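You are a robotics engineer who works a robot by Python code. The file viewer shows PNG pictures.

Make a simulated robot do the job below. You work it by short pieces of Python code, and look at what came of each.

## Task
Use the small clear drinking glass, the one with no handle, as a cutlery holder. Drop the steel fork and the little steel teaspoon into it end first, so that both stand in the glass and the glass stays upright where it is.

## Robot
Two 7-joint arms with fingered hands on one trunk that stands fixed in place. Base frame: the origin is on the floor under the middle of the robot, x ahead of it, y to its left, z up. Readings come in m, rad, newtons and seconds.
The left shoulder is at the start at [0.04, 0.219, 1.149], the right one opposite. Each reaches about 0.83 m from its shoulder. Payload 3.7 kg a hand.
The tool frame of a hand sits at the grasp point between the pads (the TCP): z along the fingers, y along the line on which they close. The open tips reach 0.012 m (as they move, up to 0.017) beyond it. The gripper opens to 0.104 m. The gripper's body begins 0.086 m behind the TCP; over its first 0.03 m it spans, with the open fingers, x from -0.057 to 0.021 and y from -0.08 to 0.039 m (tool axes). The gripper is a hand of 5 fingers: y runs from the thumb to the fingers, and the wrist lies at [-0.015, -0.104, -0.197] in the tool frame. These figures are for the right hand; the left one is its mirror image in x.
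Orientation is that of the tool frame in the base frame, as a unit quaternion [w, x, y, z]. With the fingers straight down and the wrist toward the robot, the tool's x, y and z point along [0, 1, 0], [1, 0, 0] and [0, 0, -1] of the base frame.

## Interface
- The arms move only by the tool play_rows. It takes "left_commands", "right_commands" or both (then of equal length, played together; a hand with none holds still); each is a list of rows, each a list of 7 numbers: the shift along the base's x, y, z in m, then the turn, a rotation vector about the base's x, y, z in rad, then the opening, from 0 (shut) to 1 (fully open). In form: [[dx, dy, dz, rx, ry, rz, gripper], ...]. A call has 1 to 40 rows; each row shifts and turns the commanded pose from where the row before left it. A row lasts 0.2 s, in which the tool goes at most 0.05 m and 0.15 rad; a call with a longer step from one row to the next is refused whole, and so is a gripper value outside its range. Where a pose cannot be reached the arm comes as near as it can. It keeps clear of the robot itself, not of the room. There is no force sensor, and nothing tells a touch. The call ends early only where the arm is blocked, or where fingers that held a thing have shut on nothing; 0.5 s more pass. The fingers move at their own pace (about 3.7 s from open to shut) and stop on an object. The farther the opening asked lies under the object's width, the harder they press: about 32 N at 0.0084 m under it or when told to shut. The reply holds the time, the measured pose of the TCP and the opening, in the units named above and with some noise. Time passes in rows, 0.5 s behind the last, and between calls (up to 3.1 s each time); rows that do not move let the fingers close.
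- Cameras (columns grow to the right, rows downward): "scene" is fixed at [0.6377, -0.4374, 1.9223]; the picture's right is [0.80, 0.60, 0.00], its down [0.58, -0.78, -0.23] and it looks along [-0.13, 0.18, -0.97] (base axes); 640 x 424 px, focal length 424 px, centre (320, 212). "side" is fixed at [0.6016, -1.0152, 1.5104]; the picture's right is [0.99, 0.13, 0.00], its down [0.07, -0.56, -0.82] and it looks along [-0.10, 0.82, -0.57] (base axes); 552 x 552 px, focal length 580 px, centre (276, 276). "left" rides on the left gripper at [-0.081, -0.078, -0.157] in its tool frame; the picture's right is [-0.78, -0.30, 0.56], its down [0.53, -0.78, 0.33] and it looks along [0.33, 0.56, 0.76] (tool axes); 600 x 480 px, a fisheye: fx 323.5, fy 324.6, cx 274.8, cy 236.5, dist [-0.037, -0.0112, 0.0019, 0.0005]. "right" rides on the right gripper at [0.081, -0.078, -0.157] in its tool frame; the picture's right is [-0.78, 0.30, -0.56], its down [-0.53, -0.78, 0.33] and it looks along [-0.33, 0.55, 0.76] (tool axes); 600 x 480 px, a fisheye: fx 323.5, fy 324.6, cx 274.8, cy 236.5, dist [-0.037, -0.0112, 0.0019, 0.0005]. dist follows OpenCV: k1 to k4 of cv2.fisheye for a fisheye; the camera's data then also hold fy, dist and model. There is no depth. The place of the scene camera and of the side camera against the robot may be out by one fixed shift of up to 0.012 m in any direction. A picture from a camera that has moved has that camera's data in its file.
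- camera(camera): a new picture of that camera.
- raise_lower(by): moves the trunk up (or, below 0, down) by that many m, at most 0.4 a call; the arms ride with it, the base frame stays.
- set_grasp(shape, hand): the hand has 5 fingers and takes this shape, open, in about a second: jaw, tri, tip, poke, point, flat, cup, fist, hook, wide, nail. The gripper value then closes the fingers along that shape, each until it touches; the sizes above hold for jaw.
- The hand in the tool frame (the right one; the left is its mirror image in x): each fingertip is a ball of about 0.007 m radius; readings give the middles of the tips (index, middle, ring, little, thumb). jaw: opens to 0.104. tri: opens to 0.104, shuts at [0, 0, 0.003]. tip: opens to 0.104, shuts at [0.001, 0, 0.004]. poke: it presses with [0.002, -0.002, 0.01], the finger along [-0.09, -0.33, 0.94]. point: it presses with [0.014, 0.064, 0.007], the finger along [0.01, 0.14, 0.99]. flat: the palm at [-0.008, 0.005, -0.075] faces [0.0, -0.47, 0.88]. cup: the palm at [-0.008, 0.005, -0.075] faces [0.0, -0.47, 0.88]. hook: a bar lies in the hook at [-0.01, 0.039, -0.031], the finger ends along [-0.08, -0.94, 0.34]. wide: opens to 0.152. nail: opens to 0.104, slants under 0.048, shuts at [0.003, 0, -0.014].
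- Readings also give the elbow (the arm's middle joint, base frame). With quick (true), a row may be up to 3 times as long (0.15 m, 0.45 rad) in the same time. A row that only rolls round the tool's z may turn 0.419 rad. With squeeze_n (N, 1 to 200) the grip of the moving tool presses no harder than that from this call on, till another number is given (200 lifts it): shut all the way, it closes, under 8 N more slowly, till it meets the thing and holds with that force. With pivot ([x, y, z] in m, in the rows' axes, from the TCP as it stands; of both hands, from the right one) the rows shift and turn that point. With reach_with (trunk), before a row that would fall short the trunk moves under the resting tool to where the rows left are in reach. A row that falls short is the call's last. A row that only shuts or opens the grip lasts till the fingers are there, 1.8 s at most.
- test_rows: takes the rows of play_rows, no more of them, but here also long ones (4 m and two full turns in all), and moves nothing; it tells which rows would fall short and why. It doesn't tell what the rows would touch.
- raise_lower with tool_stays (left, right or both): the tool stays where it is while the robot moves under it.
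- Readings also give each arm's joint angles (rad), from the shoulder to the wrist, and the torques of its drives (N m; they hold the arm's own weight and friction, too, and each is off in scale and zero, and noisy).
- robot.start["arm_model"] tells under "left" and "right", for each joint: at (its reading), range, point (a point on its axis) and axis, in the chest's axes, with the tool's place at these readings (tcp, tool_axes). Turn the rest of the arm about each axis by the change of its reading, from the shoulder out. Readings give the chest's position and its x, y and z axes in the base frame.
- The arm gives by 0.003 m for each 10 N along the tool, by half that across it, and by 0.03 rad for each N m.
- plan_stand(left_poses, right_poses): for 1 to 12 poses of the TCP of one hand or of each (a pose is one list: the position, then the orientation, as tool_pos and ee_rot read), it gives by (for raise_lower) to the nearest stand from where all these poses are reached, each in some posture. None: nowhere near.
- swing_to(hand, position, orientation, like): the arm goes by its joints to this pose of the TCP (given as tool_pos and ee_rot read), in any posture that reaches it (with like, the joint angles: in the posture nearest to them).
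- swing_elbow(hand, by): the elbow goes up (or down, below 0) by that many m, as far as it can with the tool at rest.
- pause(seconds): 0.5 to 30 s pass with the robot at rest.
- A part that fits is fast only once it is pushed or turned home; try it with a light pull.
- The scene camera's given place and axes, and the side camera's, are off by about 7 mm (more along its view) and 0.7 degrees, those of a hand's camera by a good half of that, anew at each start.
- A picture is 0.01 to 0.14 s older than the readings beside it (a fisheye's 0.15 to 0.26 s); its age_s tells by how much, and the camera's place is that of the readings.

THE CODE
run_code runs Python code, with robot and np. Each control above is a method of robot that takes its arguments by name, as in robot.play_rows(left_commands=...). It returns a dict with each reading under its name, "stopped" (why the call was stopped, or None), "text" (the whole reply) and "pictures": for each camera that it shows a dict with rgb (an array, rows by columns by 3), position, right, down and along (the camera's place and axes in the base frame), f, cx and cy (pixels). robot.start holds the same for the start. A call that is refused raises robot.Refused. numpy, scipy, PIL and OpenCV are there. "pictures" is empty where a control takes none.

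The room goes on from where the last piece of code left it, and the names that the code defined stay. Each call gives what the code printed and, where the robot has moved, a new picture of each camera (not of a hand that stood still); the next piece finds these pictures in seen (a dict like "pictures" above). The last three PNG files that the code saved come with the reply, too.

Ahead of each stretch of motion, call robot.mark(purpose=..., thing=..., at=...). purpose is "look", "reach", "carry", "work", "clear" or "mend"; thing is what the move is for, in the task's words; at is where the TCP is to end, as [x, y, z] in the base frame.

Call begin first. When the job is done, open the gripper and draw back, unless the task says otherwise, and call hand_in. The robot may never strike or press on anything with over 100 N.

Request:
begin()

```text
The code runs in /workdir/runs/start0.
time: 0.0
left_tool_pos: [0.4245, -0.0465, 1.2559]
left_ee_rot: [-0.002, 0.707, 0.707, 0.0]
left_width: 0.1036
left_shape: jaw
left_fingertips: [[-0.0061, 0.0577, 0.0031], [0.0105, 0.0586, 0.0036], [0.0276, 0.06, -0.0005], [0.043, 0.0568, -0.019], [0.0002, -0.059, 0.0017]]
left_joint angles: [2.279, 0.145, -1.407, 1.459, -1.527, 1.749, -1.819]
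left_joint torques: [12.93, 2.42, 4.88, -3.22, -0.82, -0.29, 0.05]
left_elbow: [0.2791, 0.2447, 1.3576]
right_tool_pos: [0.3329, -0.3332, 1.1988]
right_ee_rot: [0.0, 0.706, 0.708, 0.0]
right_width: 0.1037
right_shape: jaw
right_fingertips: [[0.0058, 0.0581, 0.0034], [-0.0112, 0.0588, 0.004], [-0.0282, 0.0587, 0.0002], [-0.0431, 0.0572, -0.0192], [0.0002, -0.0591, 0.0016]]
right_joint angles: [0.248, 1.902, 0.532, 2.11, 1.89, -1.51, 0.679]
right_joint torques: [3.84, 9.75, 5.27, -3.16, -0.48, 0.43, 0.0]
right_elbow: [0.0278, -0.5143, 1.2626]
trunk travel left (down, up): [-0.386, 0.085]
chest position: [0.0014, -0.0019, 1.1479]
chest axes: [[1.0, 0.0, -0.0009], [0.0, 1.0, 0.0019], [0.0009, -0.0019, 1.0]]
at 0 s; pictures: scene, right, left, side
```

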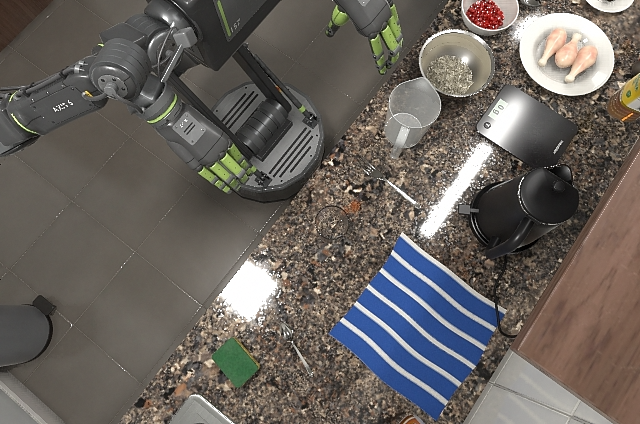

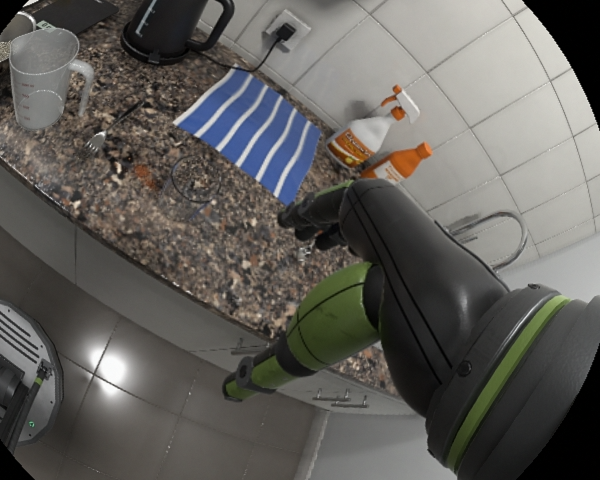

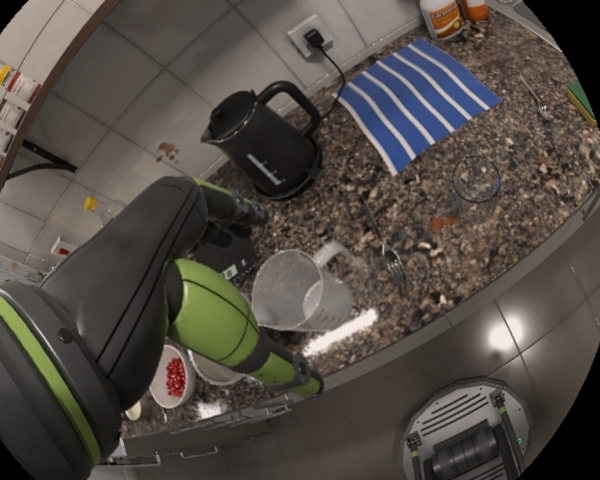

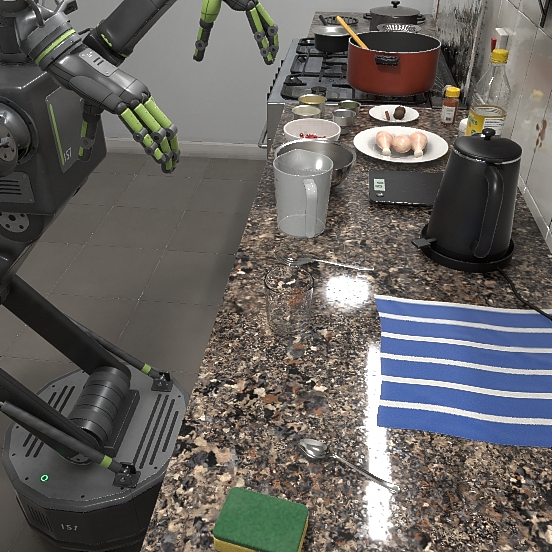

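```python
import cv2, pprint
from PIL import Image
S=robot.start
print(S.keys())
pprint.pprint(S['arm_model'])
P=S['pictures']
for k,v in P.items():
    print(k,{a:b for a,b in v.items() if a!='rgb'})
def crop(p,x0,y0,x1,y1,s,name):
    rgb=p['rgb'] if isinstance(p,dict) else p
    im=Image.fromarray(np.asarray(rgb).astype(np.uint8)).crop((x0,y0,x1,y1)).resize((int((x1-x0)*s),int((y1-y0)*s)),Image.BICUBIC)
    im.save(name)
crop(P['side'],240,230,400,350,7,'a.png')
crop(P['side'],280,410,420,520,7,'b.png')
crop(P['scene'],300,145,440,255,7,'c.png')
```

```text
dict_keys(['stopped', 'text', 'time', 'left_tool_pos', 'left_ee_rot', 'left_width', 'left_shape', 'left_fingertips', 'left_joint angles', 'left_joint torques', 'left_elbow', 'right_tool_pos', 'right_ee_rot', 'right_width', 'right_shape', 'right_fingertips', 'right_joint angles', 'right_joint torques', 'right_elbow', 'trunk travel left (down, up)', 'chest position', 'chest axes', 'pictures', 'arm_model'])
{'left': {'at': [2.27923,
                 0.14556,
                 -1.40656,
                 1.45892,
                 -1.52769,
                 1.74899,
                 -1.81863],
          'axis': [[0.0, -1.0, 0.0019],
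                   [-0.6512, 0.0014, 0.7589],
                   [-0.7508, -0.1462, -0.6441],
                   [0.6605, -0.1631, -0.7329],
                   [-0.0858, 0.9533, -0.2895],
                   [0.7737, 0.2469, 0.5835],
                   [-0.6025, 0.0022, 0.7981]],
          'point': [[0.039, 0.1528, 0.0003],
                    [0.039, 0.2213, 0.0002],
                    [0.1104, 0.2352, 0.0615],
                    [0.2772, 0.2482, 0.2089],
                    [0.3002, 0.1639, 0.2483],
                    [0.3172, -0.0259, 0.306],
                    [0.3504, -0.026, 0.2621]],
          'range': [[-1.15192, 2.96706],
                    [-0.40143, 2.56563],
                    [-2.56563, 2.56563],
                    [0.03491, 2.51327],
                    [-2.86234, 2.86234],
                    [-2.00713, 2.00713],
                    [-3.00197, 3.00197]],
          'slides': [False, False, False, False, False, False, False],
          'tcp': [0.4219, -0.0414, 0.1089],
          'tool_axes': [[0.0001, 1.0, -0.0027],
                        [1.0, -0.0001, 0.0009],
                        [0.0009, -0.0027, -1.0]]},
 'right': {'at': [0.24749,
                  1.90223,
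                  0.53285,
                  2.10993,
                  1.89019,
                  -1.50988,
                  0.67823],
           'axis': [[0.0, -1.0, 0.0019],
                    [-0.9693, -0.0005, -0.2459],
                    [-0.08, -0.945, 0.3172],
                    [-0.6927, 0.2815, 0.664],
                    [0.6562, 0.6281, 0.4183],
                    [0.5016, -0.7772, 0.38],
                    [0.6026, -0.0013, -0.7981]],
           'point': [[0.039, -0.1485, 0.0009],
                     [0.039, -0.217, 0.001],
                     [0.0314, -0.3069, 0.0312],
                     [0.0279, -0.5134, 0.1152],
                     [0.0954, -0.4691, 0.1668],
                     [0.2261, -0.344, 0.25],
                     [0.2592, -0.3441, 0.2061]],
           'range': [[-1.15192, 2.96706],
                     [-0.40143, 2.56563],
                     [-2.56563, 2.56563],
                     [0.03491, 2.51327],
                     [-2.86234, 2.86234],
                     [-2.00713, 2.00713],
                     [-3.00197, 3.00197]],
           'slides': [False, False, False, False, False, False, False],
           'tcp': [0.3307, -0.3294, 0.0529],
           'tool_axes': [[-0.0012, 1.0, -0.0025],
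                         [1.0, 0.0012, 0.0009],
                         [0.0009, -0.0025, -1.0]]}}
scene {'position': array([ 0.6377, -0.4374,  1.9223]), 'right': array([0.8037, 0.5951, 0.    ]), 'down': array([ 0.5797, -0.783 , -0.2255]), 'along': array([-0.1342,  0.1812, -0.9742]), 'f': 423.6, 'cx': 320.0, 'cy': 212.0, 'age_s': 0.115}
right {'position': array([ 0.2545, -0.2525,  1.3565]), 'right': array([ 0.2982, -0.776 ,  0.5558]), 'down': array([-0.7766, -0.5357, -0.3315]), 'along': array([ 0.5549, -0.3328, -0.7624]), 'f': 323.5, 'cx': 274.8, 'cy': 236.5, 'fy': 324.6, 'dist': array([-0.037 , -0.0112,  0.0019,  0.0005]), 'model': 'fisheye', 'age_s': 0.233}
left {'position': array([ 0.3449, -0.1268,  1.4129]), 'right': array([-0.2977, -0.7762, -0.5558]), 'down': array([-0.7774,  0.535 , -0.3308]), 'along': array([ 0.5541,  0.3336, -0.7627]), 'f': 323.5, 'cx': 274.8, 'cy': 236.5, 'fy': 324.6, 'dist': array([-0.037 , -0.0112,  0.0019,  0.0005]), 'model': 'fisheye', 'age_s': 0.206}
side {'position': array([ 0.6016, -1.0152,  1.5104]), 'right': array([0.9921, 0.1251, 0.    ]), 'down': array([ 0.0713, -0.565 , -0.822 ]), 'along': array([-0.1029,  0.8156, -0.5694]), 'f': 579.8, 'cx': 276.0, 'cy': 276.0, 'age_s': 0.089}
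at 0 s; pictures: a.png, b.png, c.png
```

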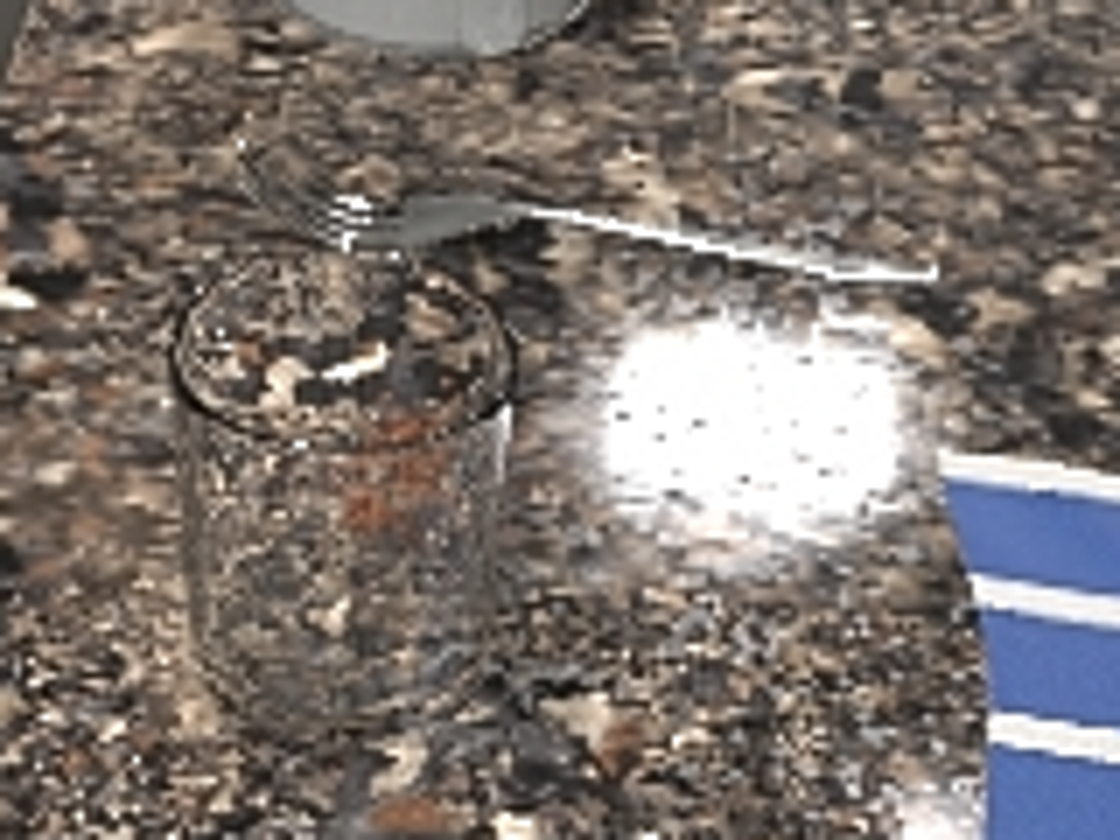

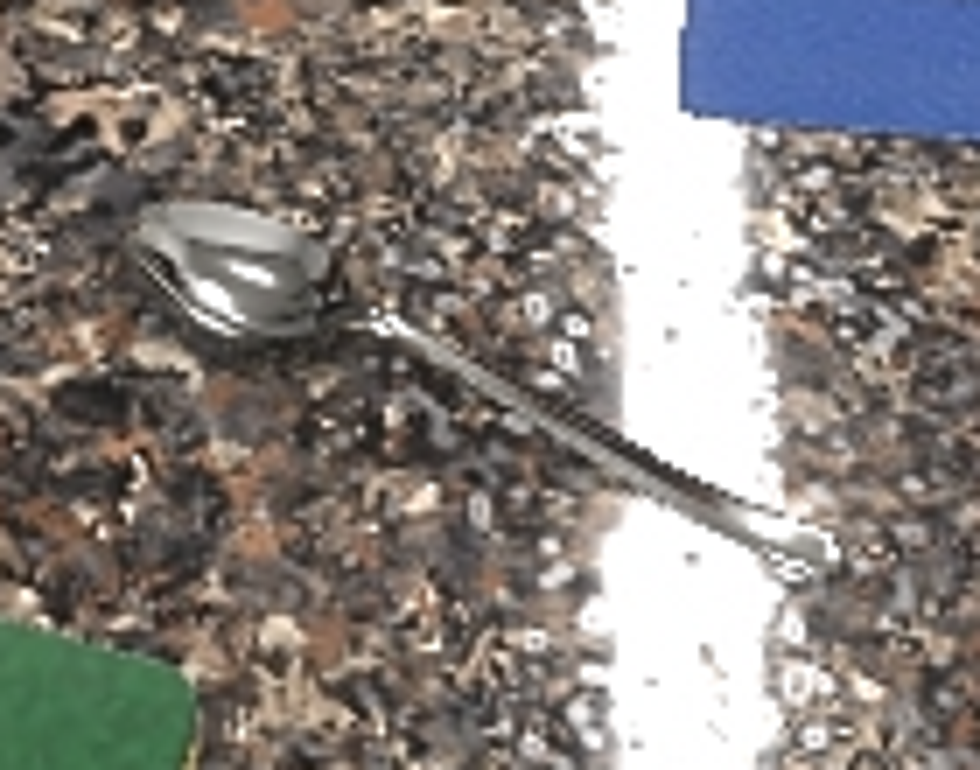

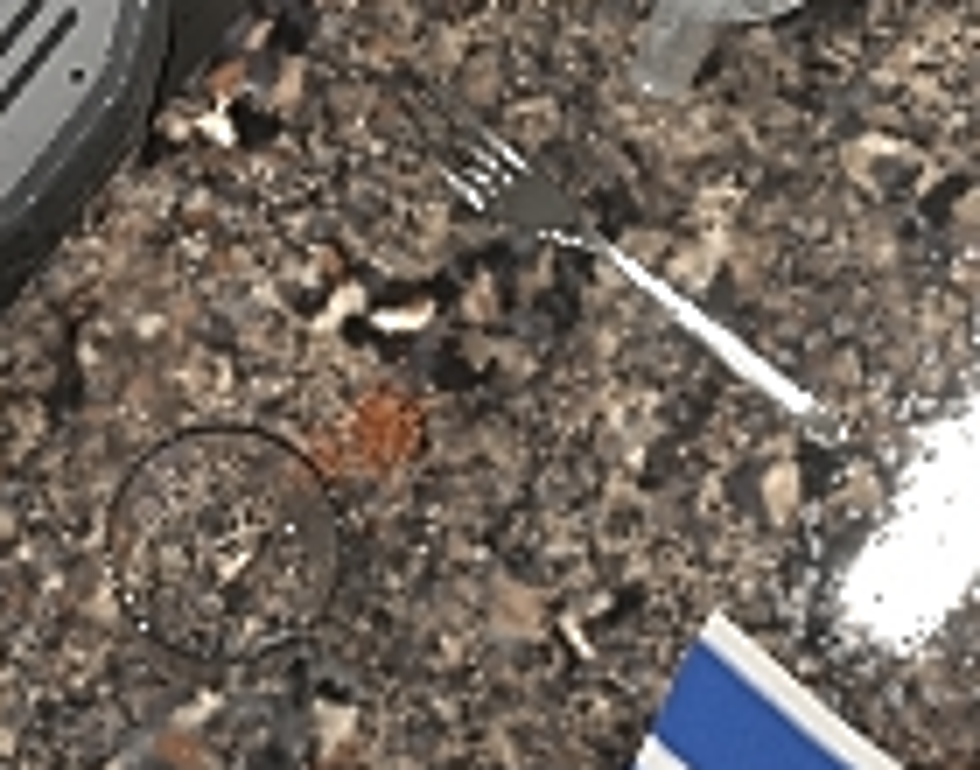

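```python
from scipy.spatial.transform import Rotation as Rot
from scipy.optimize import least_squares
def avgpic(cam,n=6):
    ps=[robot.camera(camera=cam)['pictures'][cam] for i in range(n)]
    p=dict(ps[-1]); p['rgb']=np.mean([q['rgb'].astype(float) for q in ps],0)
    for k in ['position','right','down','along']:
        p[k]=np.mean([q[k] for q in ps],0)
    return p
def camR(p):
    M=np.array([p['right'],p['down'],p['along']]).T
    u,s,vt=np.linalg.svd(M); return u@vt
def proj(p,X):
    X=np.atleast_2d(np.asarray(X,float))
    c=(X-p['position'])@camR(p)
    if p.get('model')=='fisheye':
        r=np.hypot(c[:,0],c[:,1]); th=np.arctan2(r,c[:,2]); k=p['dist']
        td=th*(1+k[0]*th**2+k[1]*th**4+k[2]*th**6+k[3]*th**8)
        s=td/np.maximum(r,1e-9)
        return np.c_[p['f']*c[:,0]*s+p['cx'],p['fy']*c[:,1]*s+p['cy']]
    return np.c_[p['f']*c[:,0]/c[:,2]+p['cx'],p['f']*c[:,1]/c[:,2]+p['cy']]
def ray(p,uv):
    u,v=uv
    if p.get('model')=='fisheye':
        x=(u-p['cx'])/p['f']; y=(v-p['cy'])/p['fy']; td=np.hypot(x,y); k=p['dist']; th=td
        for i in range(20):
            th=td/(1+k[0]*th**2+k[1]*th**4+k[2]*th**6+k[3]*th**8)
        d=np.array([x/td*np.sin(th),y/td*np.sin(th),np.cos(th)])
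    else:
        d=np.array([(u-p['cx'])/p['f'],(v-p['cy'])/p['f'],1]); d/=np.linalg.norm(d)
    return camR(p)@d
def tri(obs):
    A=np.zeros((3,3));b=np.zeros(3)
    for p,uv in obs:
        d=ray(p,uv);M=np.eye(3)-np.outer(d,d);A+=M;b+=M@p['position']
    X=np.linalg.solve(A,b)
    return X,[np.round(proj(p,X)[0]-uv,1) for p,uv in obs]
def onz(p,uv,z):
    d=ray(p,uv);return p['position']+d*(z-p['position'][2])/d[2]
A0={c:avgpic(c) for c in ['scene','side','left','right']}
print(tri([(A0['scene'],(402,232.5)),(A0['side'],(374,294.5)),(A0['left'],(393.5,176)),(A0['right'],(173,123))]))
print(tri([(A0['scene'],(330,333)),(A0['side'],(377,425.5)),(A0['left'],(502,101)),(A0['right'],(288,206))]))
print(tri([(A0['scene'],(331.7,222.6)),(A0['side'],(289,279.5)),(A0['left'],(476,179)),(A0['right'],(196,179))]))
print(robot.camera(camera='side')['time'])
crop(A0['left'],340,130,520,300,6,'a.png')
crop(A0['right'],60,80,240,230,6,'b.png')
crop(A0['scene'],260,300,340,390,10,'c.png')
```

```text
(array([ 0.67937608, -0.1704367 ,  0.8935809 ]), [array([-4. , -1.4]), array([4.7, 1.3]), array([0.4, 0.7]), array([-0.4, -2.9])])
(array([ 0.67996782, -0.46443993,  0.88835504]), [array([-2.4, -2.5]), array([5.9, 0.5]), array([-0.6,  1.4]), array([1.9, 0.4])])
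(array([ 0.53596227, -0.26726471,  0.98124062]), [array([-3.1, -1.8]), array([5. , 1.4]), array([1.7, 1.1]), array([-0.2, -2.9])])
Traceback (most recent call last):
  File "code2", line 44, in <module>
    print(robot.camera(camera='side')['time'])
          ~~~~~~~~~~~~~~~~~~~~~~~~~~~^^^^^^^^
KeyError: 'time'
at 0 s; pictures: none, as the robot has not moved
```

```python
def ortho(p,z,x0,x1,y0,y1,res):
    xs=np.arange(x0,x1,res); ys=np.arange(y1,y0,-res)
    X,Y=np.meshgrid(xs,ys)
    uv=proj(p,np.c_[X.ravel(),Y.ravel(),np.full(X.size,z)]).reshape(X.shape+(2,)).astype(np.float32)
    return cv2.remap(np.asarray(p['rgb'],np.float32),uv[...,0],uv[...,1],cv2.INTER_CUBIC)
def save(a,name): Image.fromarray(np.clip(a,0,255).astype(np.uint8)).save(name)
O={c:ortho(A0[c],0.89,0.42,0.85,-0.75,0.05,0.001) for c in A0}
save(np.hstack([O[c] for c in O]),'a.png')
crop(A0['left'],340,130,520,300,6,'b.png')
crop(A0['right'],60,80,240,230,6,'c.png')
```

```text
at 0 s; pictures: a.png, b.png, c.png
```

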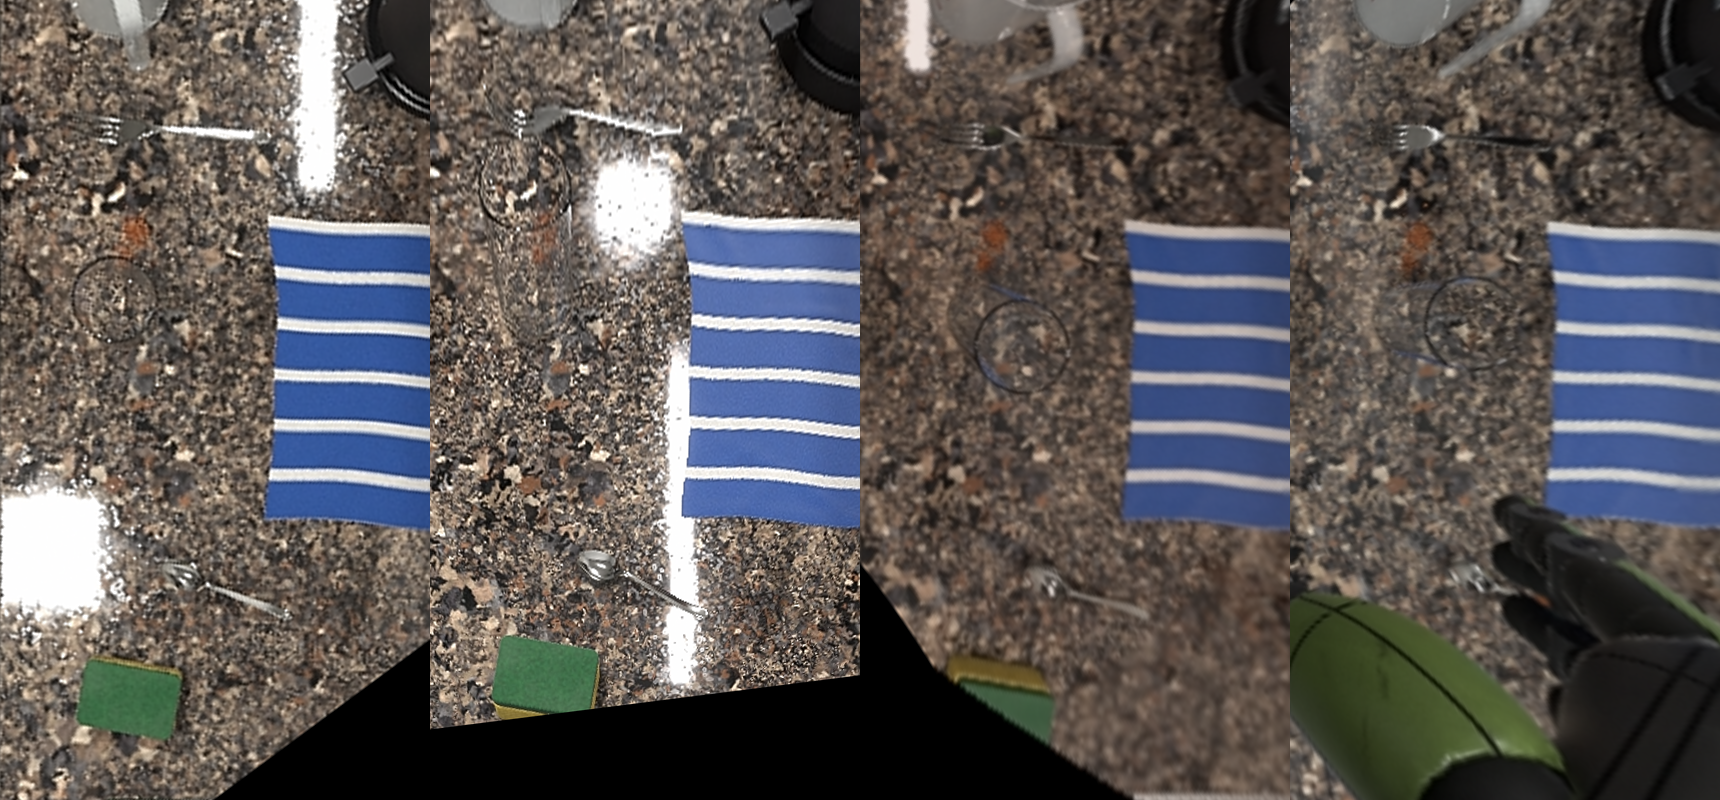

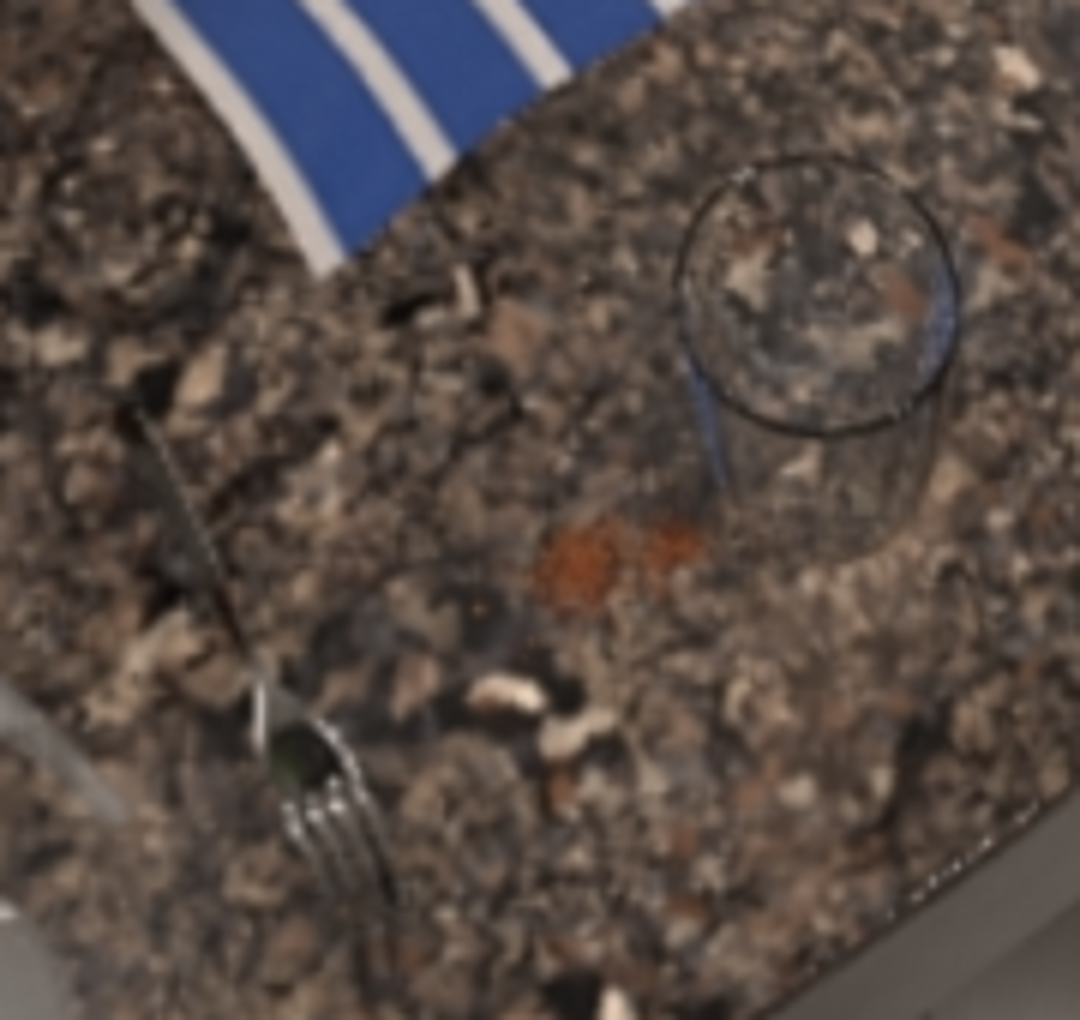

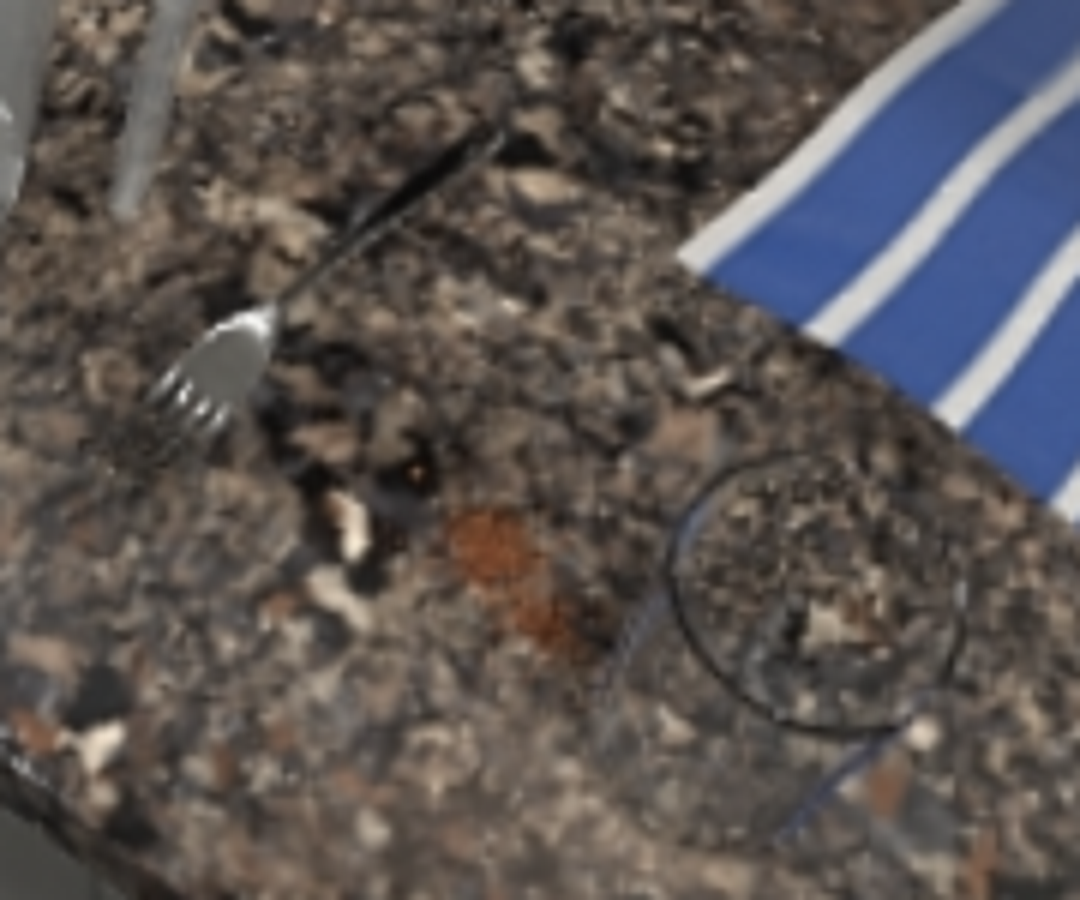

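```python
def corr(p,c):
    q=dict(p); R=camR(p); q['position']=p['position']+R@c[:3]
    R2=R@Rot.from_rotvec(c[3:]).as_matrix()
    q['right'],q['down'],q['along']=R2.T
    q['cx']=p['cx']-0.5*(p.get('model')!='fisheye'); q['cy']=p['cy']-0.5*(p.get('model')!='fisheye')
    return q
def prep(o,s=1.5):
    g=np.log(np.clip(o.mean(2),0,255)+30).astype(np.float32)
    return cv2.GaussianBlur(g,(0,0),s)-cv2.GaussianBlur(g,(0,0),8)
def match(pa,pb,z,box=(0.42,0.98,-0.8,0.15),h=20,sr=20,step=20,thr=0.7,res=0.001):
    x0,x1,y0,y1=box
    oa=ortho(pa,z,*box,res);ob=ortho(pb,z,*box,res)
    a=prep(oa);b=prep(ob);out=[]
    for i in range(h+sr,a.shape[0]-h-sr-1,step):
        for j in range(h+sr,a.shape[1]-h-sr-1,step):
            pa_=oa[i-h:i+h+1,j-h:j+h+1]
            if (pa_[...,2]>pa_[...,0]+30).mean()>0.02 or (pa_.mean(2)>245).mean()>0.03 or (pa_.mean(2)<3).mean()>0.03: continue
            T=a[i-h:i+h+1,j-h:j+h+1]
            r=cv2.matchTemplate(b[i-h-sr:i+h+sr+1,j-h-sr:j+h+sr+1],T,cv2.TM_CCOEFF_NORMED)
            _,m,_,(u,v)=cv2.minMaxLoc(r)
            if m<thr or u in(0,2*sr) or v in (0,2*sr): continue
            r2=r.copy(); r2[max(v-6,0):v+7,max(u-6,0):u+7]=0
            if r2.max()>m-0.25: continue
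            du=(r[v,u-1]-r[v,u+1])/2/(r[v,u-1]-2*m+r[v,u+1]); dv=(r[v-1,u]-r[v+1,u])/2/(r[v-1,u]-2*m+r[v+1,u])
            Xa=[x0+j*res,y1-i*res,z];Xb=[x0+(j+u+du-sr)*res,y1-(i+v+dv-sr)*res,z]
            out.append(np.r_[proj(pa,Xa)[0],proj(pb,Xb)[0]])
    return np.array(out)
def rays(p,uv):
    if p.get('model')=='fisheye':
        x=(uv[:,0]-p['cx'])/p['f']; y=(uv[:,1]-p['cy'])/p['fy']; td=np.hypot(x,y); k=p['dist']; th=td
        for i in range(8): th=td/(1+k[0]*th**2+k[1]*th**4+k[2]*th**6+k[3]*th**8)
        d=np.c_[x/td*np.sin(th),y/td*np.sin(th),np.cos(th)]
    else:
        d=np.c_[(uv[:,0]-p['cx'])/p['f'],(uv[:,1]-p['cy'])/p['f'],np.ones(len(uv))]
    return d@camR(p).T
def onzs(p,uv,z):
    d=rays(p,uv);return p['position']+d*((z-p['position'][2])/d[:,2])[:,None]
names=['scene','side','left','right']
C={n:np.zeros(6) for n in names}; ZT=0.89
views=[(n,A0[n]) for n in names]
M=[]
def addm(i,j,**kw):
    m=match(corr(views[i][1],C[views[i][0]]),corr(views[j][1],C[views[j][0]]),ZT,**kw)
    print(i,j,len(m))
    if len(m): M.append((i,j,m))
for i,j in [(0,1),(0,2),(0,3),(1,2),(1,3),(2,3)]: addm(i,j)
extra=[]
def solve():
    global C,ZT
    def f(x):
        c={n:x[6*k:6*k+6] for k,n in enumerate(names)}; z=x[24]; sh=x[25:28]
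        V=[corr(p,c[n]) for n,p in views]
        r=[]
        for i,j,m in M:
            d=(onzs(V[i],m[:,:2],z)-onzs(V[j],m[:,2:],z))[:,:2].ravel()/0.0007
            d=d/(1+(d/2)**2)**0.25
            r.append(d*min(1,np.sqrt(30/len(m))))
        for n in names:
            if n in('scene','side'):
                r+= [(c[n][:3]-camR(A0[n]).T@sh)/[0.004,0.004,0.006],c[n][3:]/np.radians(0.45)]
            else: r+=[c[n][:3]/[0.002,0.002,0.003],c[n][3:]/np.radians(0.25)]
        r.append(sh/0.006)
        for e in extra: r.append(e(c,z))
        return np.concatenate(r)
    x0=np.r_[np.concatenate([C[n] for n in names]),ZT,0,0,0]
    s=least_squares(f,x0,x_scale=0.005)
    x=s.x; cov=np.linalg.inv(s.jac.T@s.jac); sd=np.sqrt(np.diag(cov))
    C={n:x[6*k:6*k+6] for k,n in enumerate(names)}; ZT=x[24]
    for k,n in enumerate(names): print(n,np.round(C[n][:3]*1000,1),np.round(np.degrees(C[n][3:]),2),np.round(sd[6*k:6*k+3]*1000,1))
    print('z',ZT,sd[24],'cost',s.cost)
    V=[corr(p,C[n]) for n,p in views]
    for i,j,m in M:
        d=(onzs(V[i],m[:,:2],ZT)-onzs(V[j],m[:,2:],ZT))[:,:2]*1000
        print(i,j,np.round(np.median(d,0),2),np.round(np.median(abs(d),0),2))
solve()
```

```text
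0 1 251
0 2 352
0 3 260
1 2 305
1 3 272
2 3 392
scene [2.7 7.2 6.4] [ 0.17 -0.42 -0.01] [3.  3.2 4.2]
side [8.6 4.4 2.4] [-0.28  0.34  0.15] [3.  3.2 5.2]
left [ 0.8  0.3 -0.8] [ 0.02  0.04 -0.07] [1.6 1.5 1.9]
right [-0.2 -0.7 -1.8] [0.16 0.43 0.03] [1.5 1.5 1.9]
z 0.8845259234353227 0.00392798550637945 cost 62.13214663720603
0 1 [-0.  0.] [0.07 0.11]
0 2 [-0.01 -0.01] [0.11 0.13]
0 3 [0.01 0.02] [0.11 0.11]
1 2 [-0.01 -0.04] [0.1  0.12]
1 3 [0.01 0.  ] [0.12 0.12]
2 3 [0.   0.03] [0.08 0.09]
at 0 s; pictures: none, as the robot has not moved
```

```python
def V(n,p=None): return corr(A0[n] if p is None else p,C[n])
def gridortho(p,z,box,res=0.00025,g=0.01):
    o=np.clip(ortho(p,z,*box,res),0,255).astype(np.uint8).copy()
    x0,x1,y0,y1=box
    for x in np.arange(np.ceil(x0/g)*g,x1,g):
        j=int(round((x-x0)/res)); cv2.line(o,(j,0),(j,8),(0,255,255),1)
        if round(x/g)%2==0: cv2.putText(o,'%.2f'%x,(j-16,22),0,0.45,(0,255,255),1)
        for y in np.arange(np.ceil(y0/g)*g,y1,g):
            i=int(round((y1-y)/res)); cv2.circle(o,(j,i),1,(0,255,255),-1)
    for y in np.arange(np.ceil(y0/g)*g,y1,g):
        i=int(round((y1-y)/res)); cv2.putText(o,'%.2f'%y,(0,i+4),0,0.45,(0,255,255),1)
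    return o
save(np.vstack([gridortho(V(n),ZT,(0.46,0.72,-0.12,-0.03 if n=='side' else -0.06)) for n in names]),'a.png')
save(np.vstack([gridortho(V(n),ZT,(0.54,0.74,-0.59,-0.49)) for n in names[:3]]),'b.png')
Xr,e=tri([(V('scene'),(300+223/7-.5,145+543/7-.5)),(V('side'),(240+345/7-.5,230+348/7-.5)),(V('left'),(340+818/6-.5,130+296/6-.5)),(V('right'),(60+817/6-.5,80+594/6-.5))])
print(Xr,e)
oo=[gridortho(V(n),Xr[2],(0.48,0.60,-0.33,-0.21)) for n in names]
save(np.vstack([np.hstack(oo[:2]),np.hstack(oo[2:])]),'c.png')
```

```text
[ 0.54235007 -0.27035042  0.97430975] [array([ 0.2, -0.3]), array([-0.4,  0.5]), array([ 0.1, -0.4]), array([ 0. , -0.4])]
at 0 s; pictures: a.png, b.png, c.png
```

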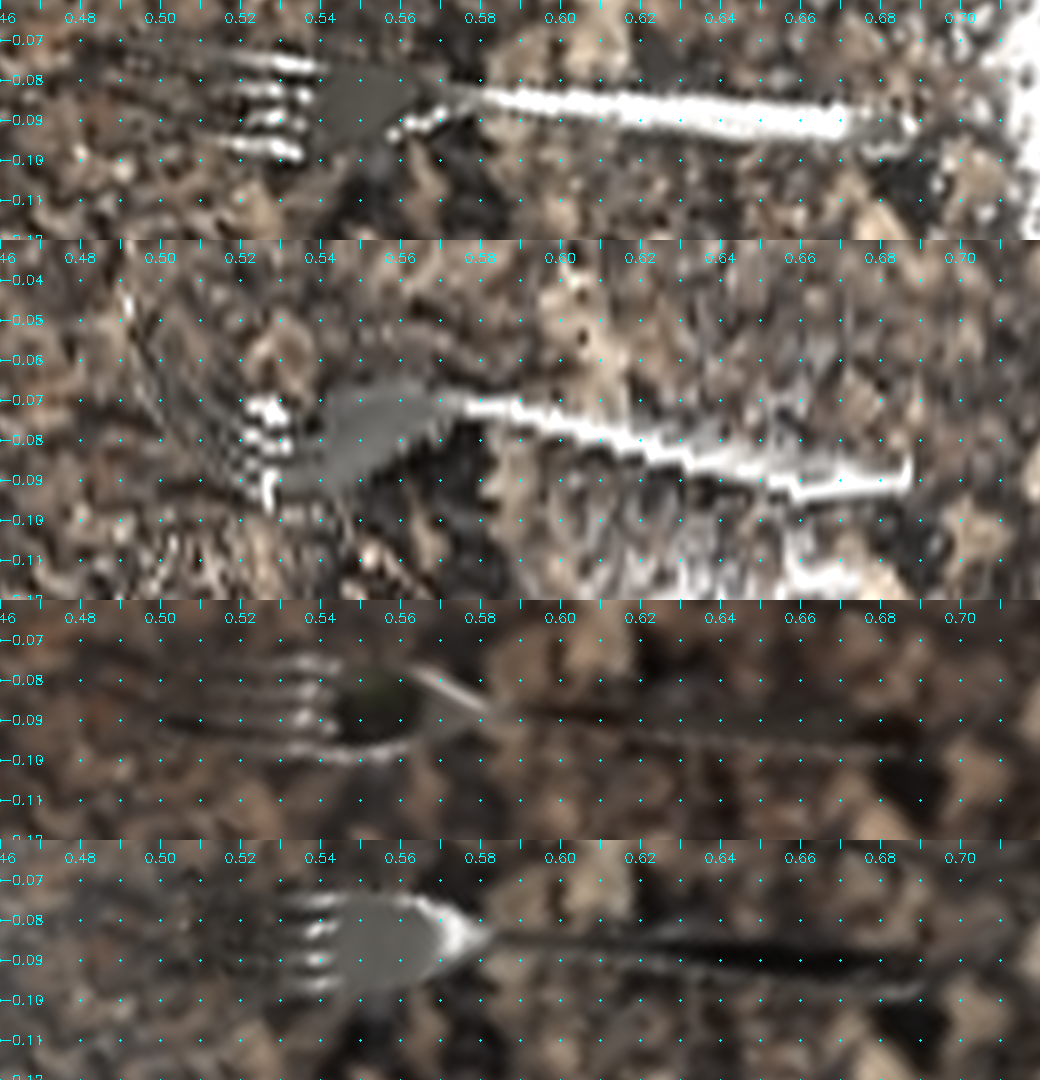

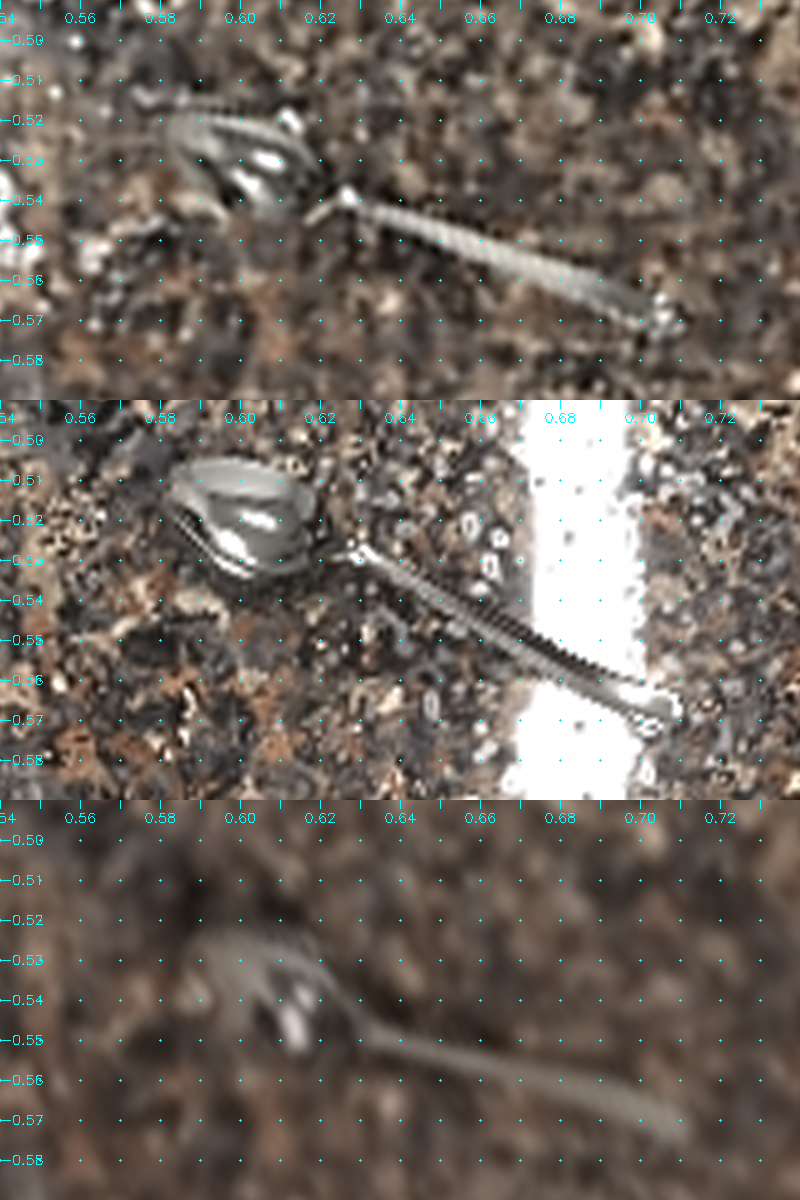

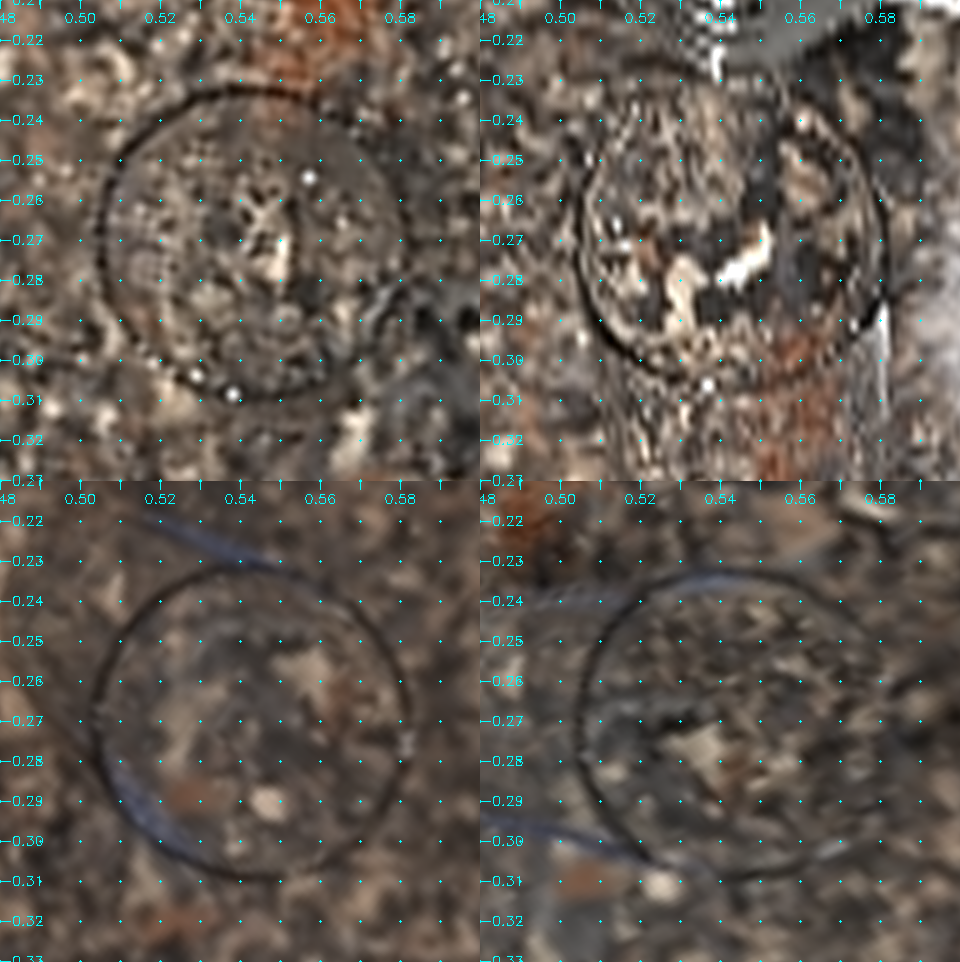

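```python
Z=np.array([0,0,1.])
def q2R(q): return Rot.from_quat([q[1],q[2],q[3],q[0]])
def R2q(R):
    q=R.as_quat(); return [float(q[3]),float(q[0]),float(q[1]),float(q[2])]
def graspR(az,th):
    az=np.radians(az);th=np.radians(th)
    u=np.array([np.cos(az),np.sin(az),0]);v=np.cross(Z,u)
    return Rot.from_matrix(np.array([-np.cos(th)*u-np.sin(th)*Z,v,np.sin(th)*u-np.cos(th)*Z]).T)
G=np.array([0.543,-0.271,0.9745])
pin=np.array([0.003,0,-0.014])
p0=np.array(S['right_tool_pos']);R0=q2R(S['right_ee_rot'])
def test(poses,p=None,R=None,g=0.2):
    p=p0 if p is None else p; R=R0 if R is None else R
    rows=[]
    for pp,RR in poses:
        rows.append([*map(float,pp-p),*map(float,(RR*R.inv()).as_rotvec()),g]);p,R=pp,RR
    try: return robot.test_rows(right_commands=rows)['text']
    except robot.Refused as e: return 'refused '+str(e)
for nm,X,az,ths in [('fork',[0.585,-0.088,0.894],-2.3,[0,20,30]),('spoon',[0.633,-0.540,0.894],-21,[0,25,35,40,45])]:
    for th in ths:
        R=graspR(az,th);p=np.array(X)-R.apply(pin)
        print(nm,th,test([(p+0.08*Z,R),(p,R)]))
        print('   ',robot.plan_stand(right_poses=[[*map(float,p),*R2q(R)]])['text'])
```

```text
fork 0 right hand would fall short: row 1, 2 (row 1: joint 1, 2 at its end (1 is at the shoulder); short by 0.059 m and 0.209 rad; another posture of the arm reaches the last pose; with reach_with the robot looks for a place from which the rows are in reach)
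right fingertips at the last pose, as now bent (base frame): [[0.583, -0.029, 0.879], [0.6, -0.029, 0.878], [0.617, -0.03, 0.882], [0.632, -0.032, 0.901], [0.584, -0.146, 0.88]]
    by: 0.0
fork 20 right hand would fall short: row 1, 2 (row 1: joint 1, 2 at its end (1 is at the shoulder); short by 0.024 m and 0.087 rad; another posture of the arm reaches the last pose; with reach_with the robot looks for a place from which the rows are in reach)
right fingertips at the last pose, as now bent (base frame): [[0.589, -0.03, 0.879], [0.606, -0.029, 0.883], [0.62, -0.03, 0.893], [0.628, -0.032, 0.916], [0.59, -0.147, 0.882]]
    by: -0.1
fork 30 right hand would fall short: row 1, 2 (row 1: joint 1, 2 at its end (1 is at the shoulder); short by 0.008 m and 0.035 rad; another posture of the arm reaches the last pose; with reach_with the robot looks for a place from which the rows are in reach)
right fingertips at the last pose, as now bent (base frame): [[0.592, -0.03, 0.879], [0.607, -0.029, 0.887], [0.62, -0.03, 0.899], [0.624, -0.032, 0.923], [0.592, -0.147, 0.883]]
    by: 0.0
spoon 0 right hand would fall short: row 1, 2 (row 1: joint 1, 5 at its end (1 is at the shoulder); short by 0.106 m and 0.279 rad; no clear posture reaches the last pose from here; with reach_with the robot looks for a place from which the rows are in reach)
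right fingertips at the last pose, as now bent (base frame): [[0.65, -0.484, 0.879], [0.666, -0.489, 0.878], [0.682, -0.496, 0.882], [0.695, -0.503, 0.901], [0.613, -0.596, 0.88]]
    by: None
spoon 25 right hand would fall short: row 1, 2 (row 1: joint 1, 5 at its end (1 is at the shoulder); short by 0.053 m and 0.157 rad; no clear posture reaches the last pose from here; it does with the tool turned by [-0.454, -0.227, -0.157] rad about the base axes; with reach_with the robot looks for a place from which the rows are in reach)
right fingertips at the last pose, as now bent (base frame): [[0.657, -0.487, 0.879], [0.672, -0.492, 0.885], [0.685, -0.497, 0.896], [0.689, -0.5, 0.92], [0.62, -0.598, 0.882]]
    by: None
spoon 35 right hand would fall short: row 1, 2 (row 1: joint 1, 5 at its end (1 is at the shoulder); short by 0.039 m and 0.105 rad; the last pose is in reach with the trunk moved by -0.05 m; with reach_with the robot looks for a place from which the rows are in reach)
right fingertips at the last pose, as now bent (base frame): [[0.66, -0.488, 0.88], [0.673, -0.492, 0.889], [0.684, -0.496, 0.902], [0.685, -0.499, 0.926], [0.622, -0.599, 0.884]]
    by: None
spoon 40 right hand would fall short: row 1, 2 (row 1: joint 1, 5 at its end (1 is at the shoulder); short by 0.032 m and 0.105 rad; another posture of the arm reaches the last pose; with reach_with the robot looks for a place from which the rows are in reach)
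right fingertips at the last pose, as now bent (base frame): [[0.661, -0.488, 0.881], [0.674, -0.492, 0.891], [0.684, -0.496, 0.905], [0.682, -0.498, 0.929], [0.622, -0.599, 0.885]]
    by: None
spoon 45 right hand would fall short: row 1, 2 (row 1: joint 1, 5 at its end (1 is at the shoulder); short by 0.029 m and 0.087 rad; another posture of the arm reaches the last pose; with reach_with the robot looks for a place from which the rows are in reach)
right fingertips at the last pose, as now bent (base frame): [[0.662, -0.489, 0.881], [0.674, -0.492, 0.893], [0.683, -0.496, 0.908], [0.679, -0.497, 0.932], [0.623, -0.599, 0.886]]
    by: None
at 0 s; pictures: scene, side
```

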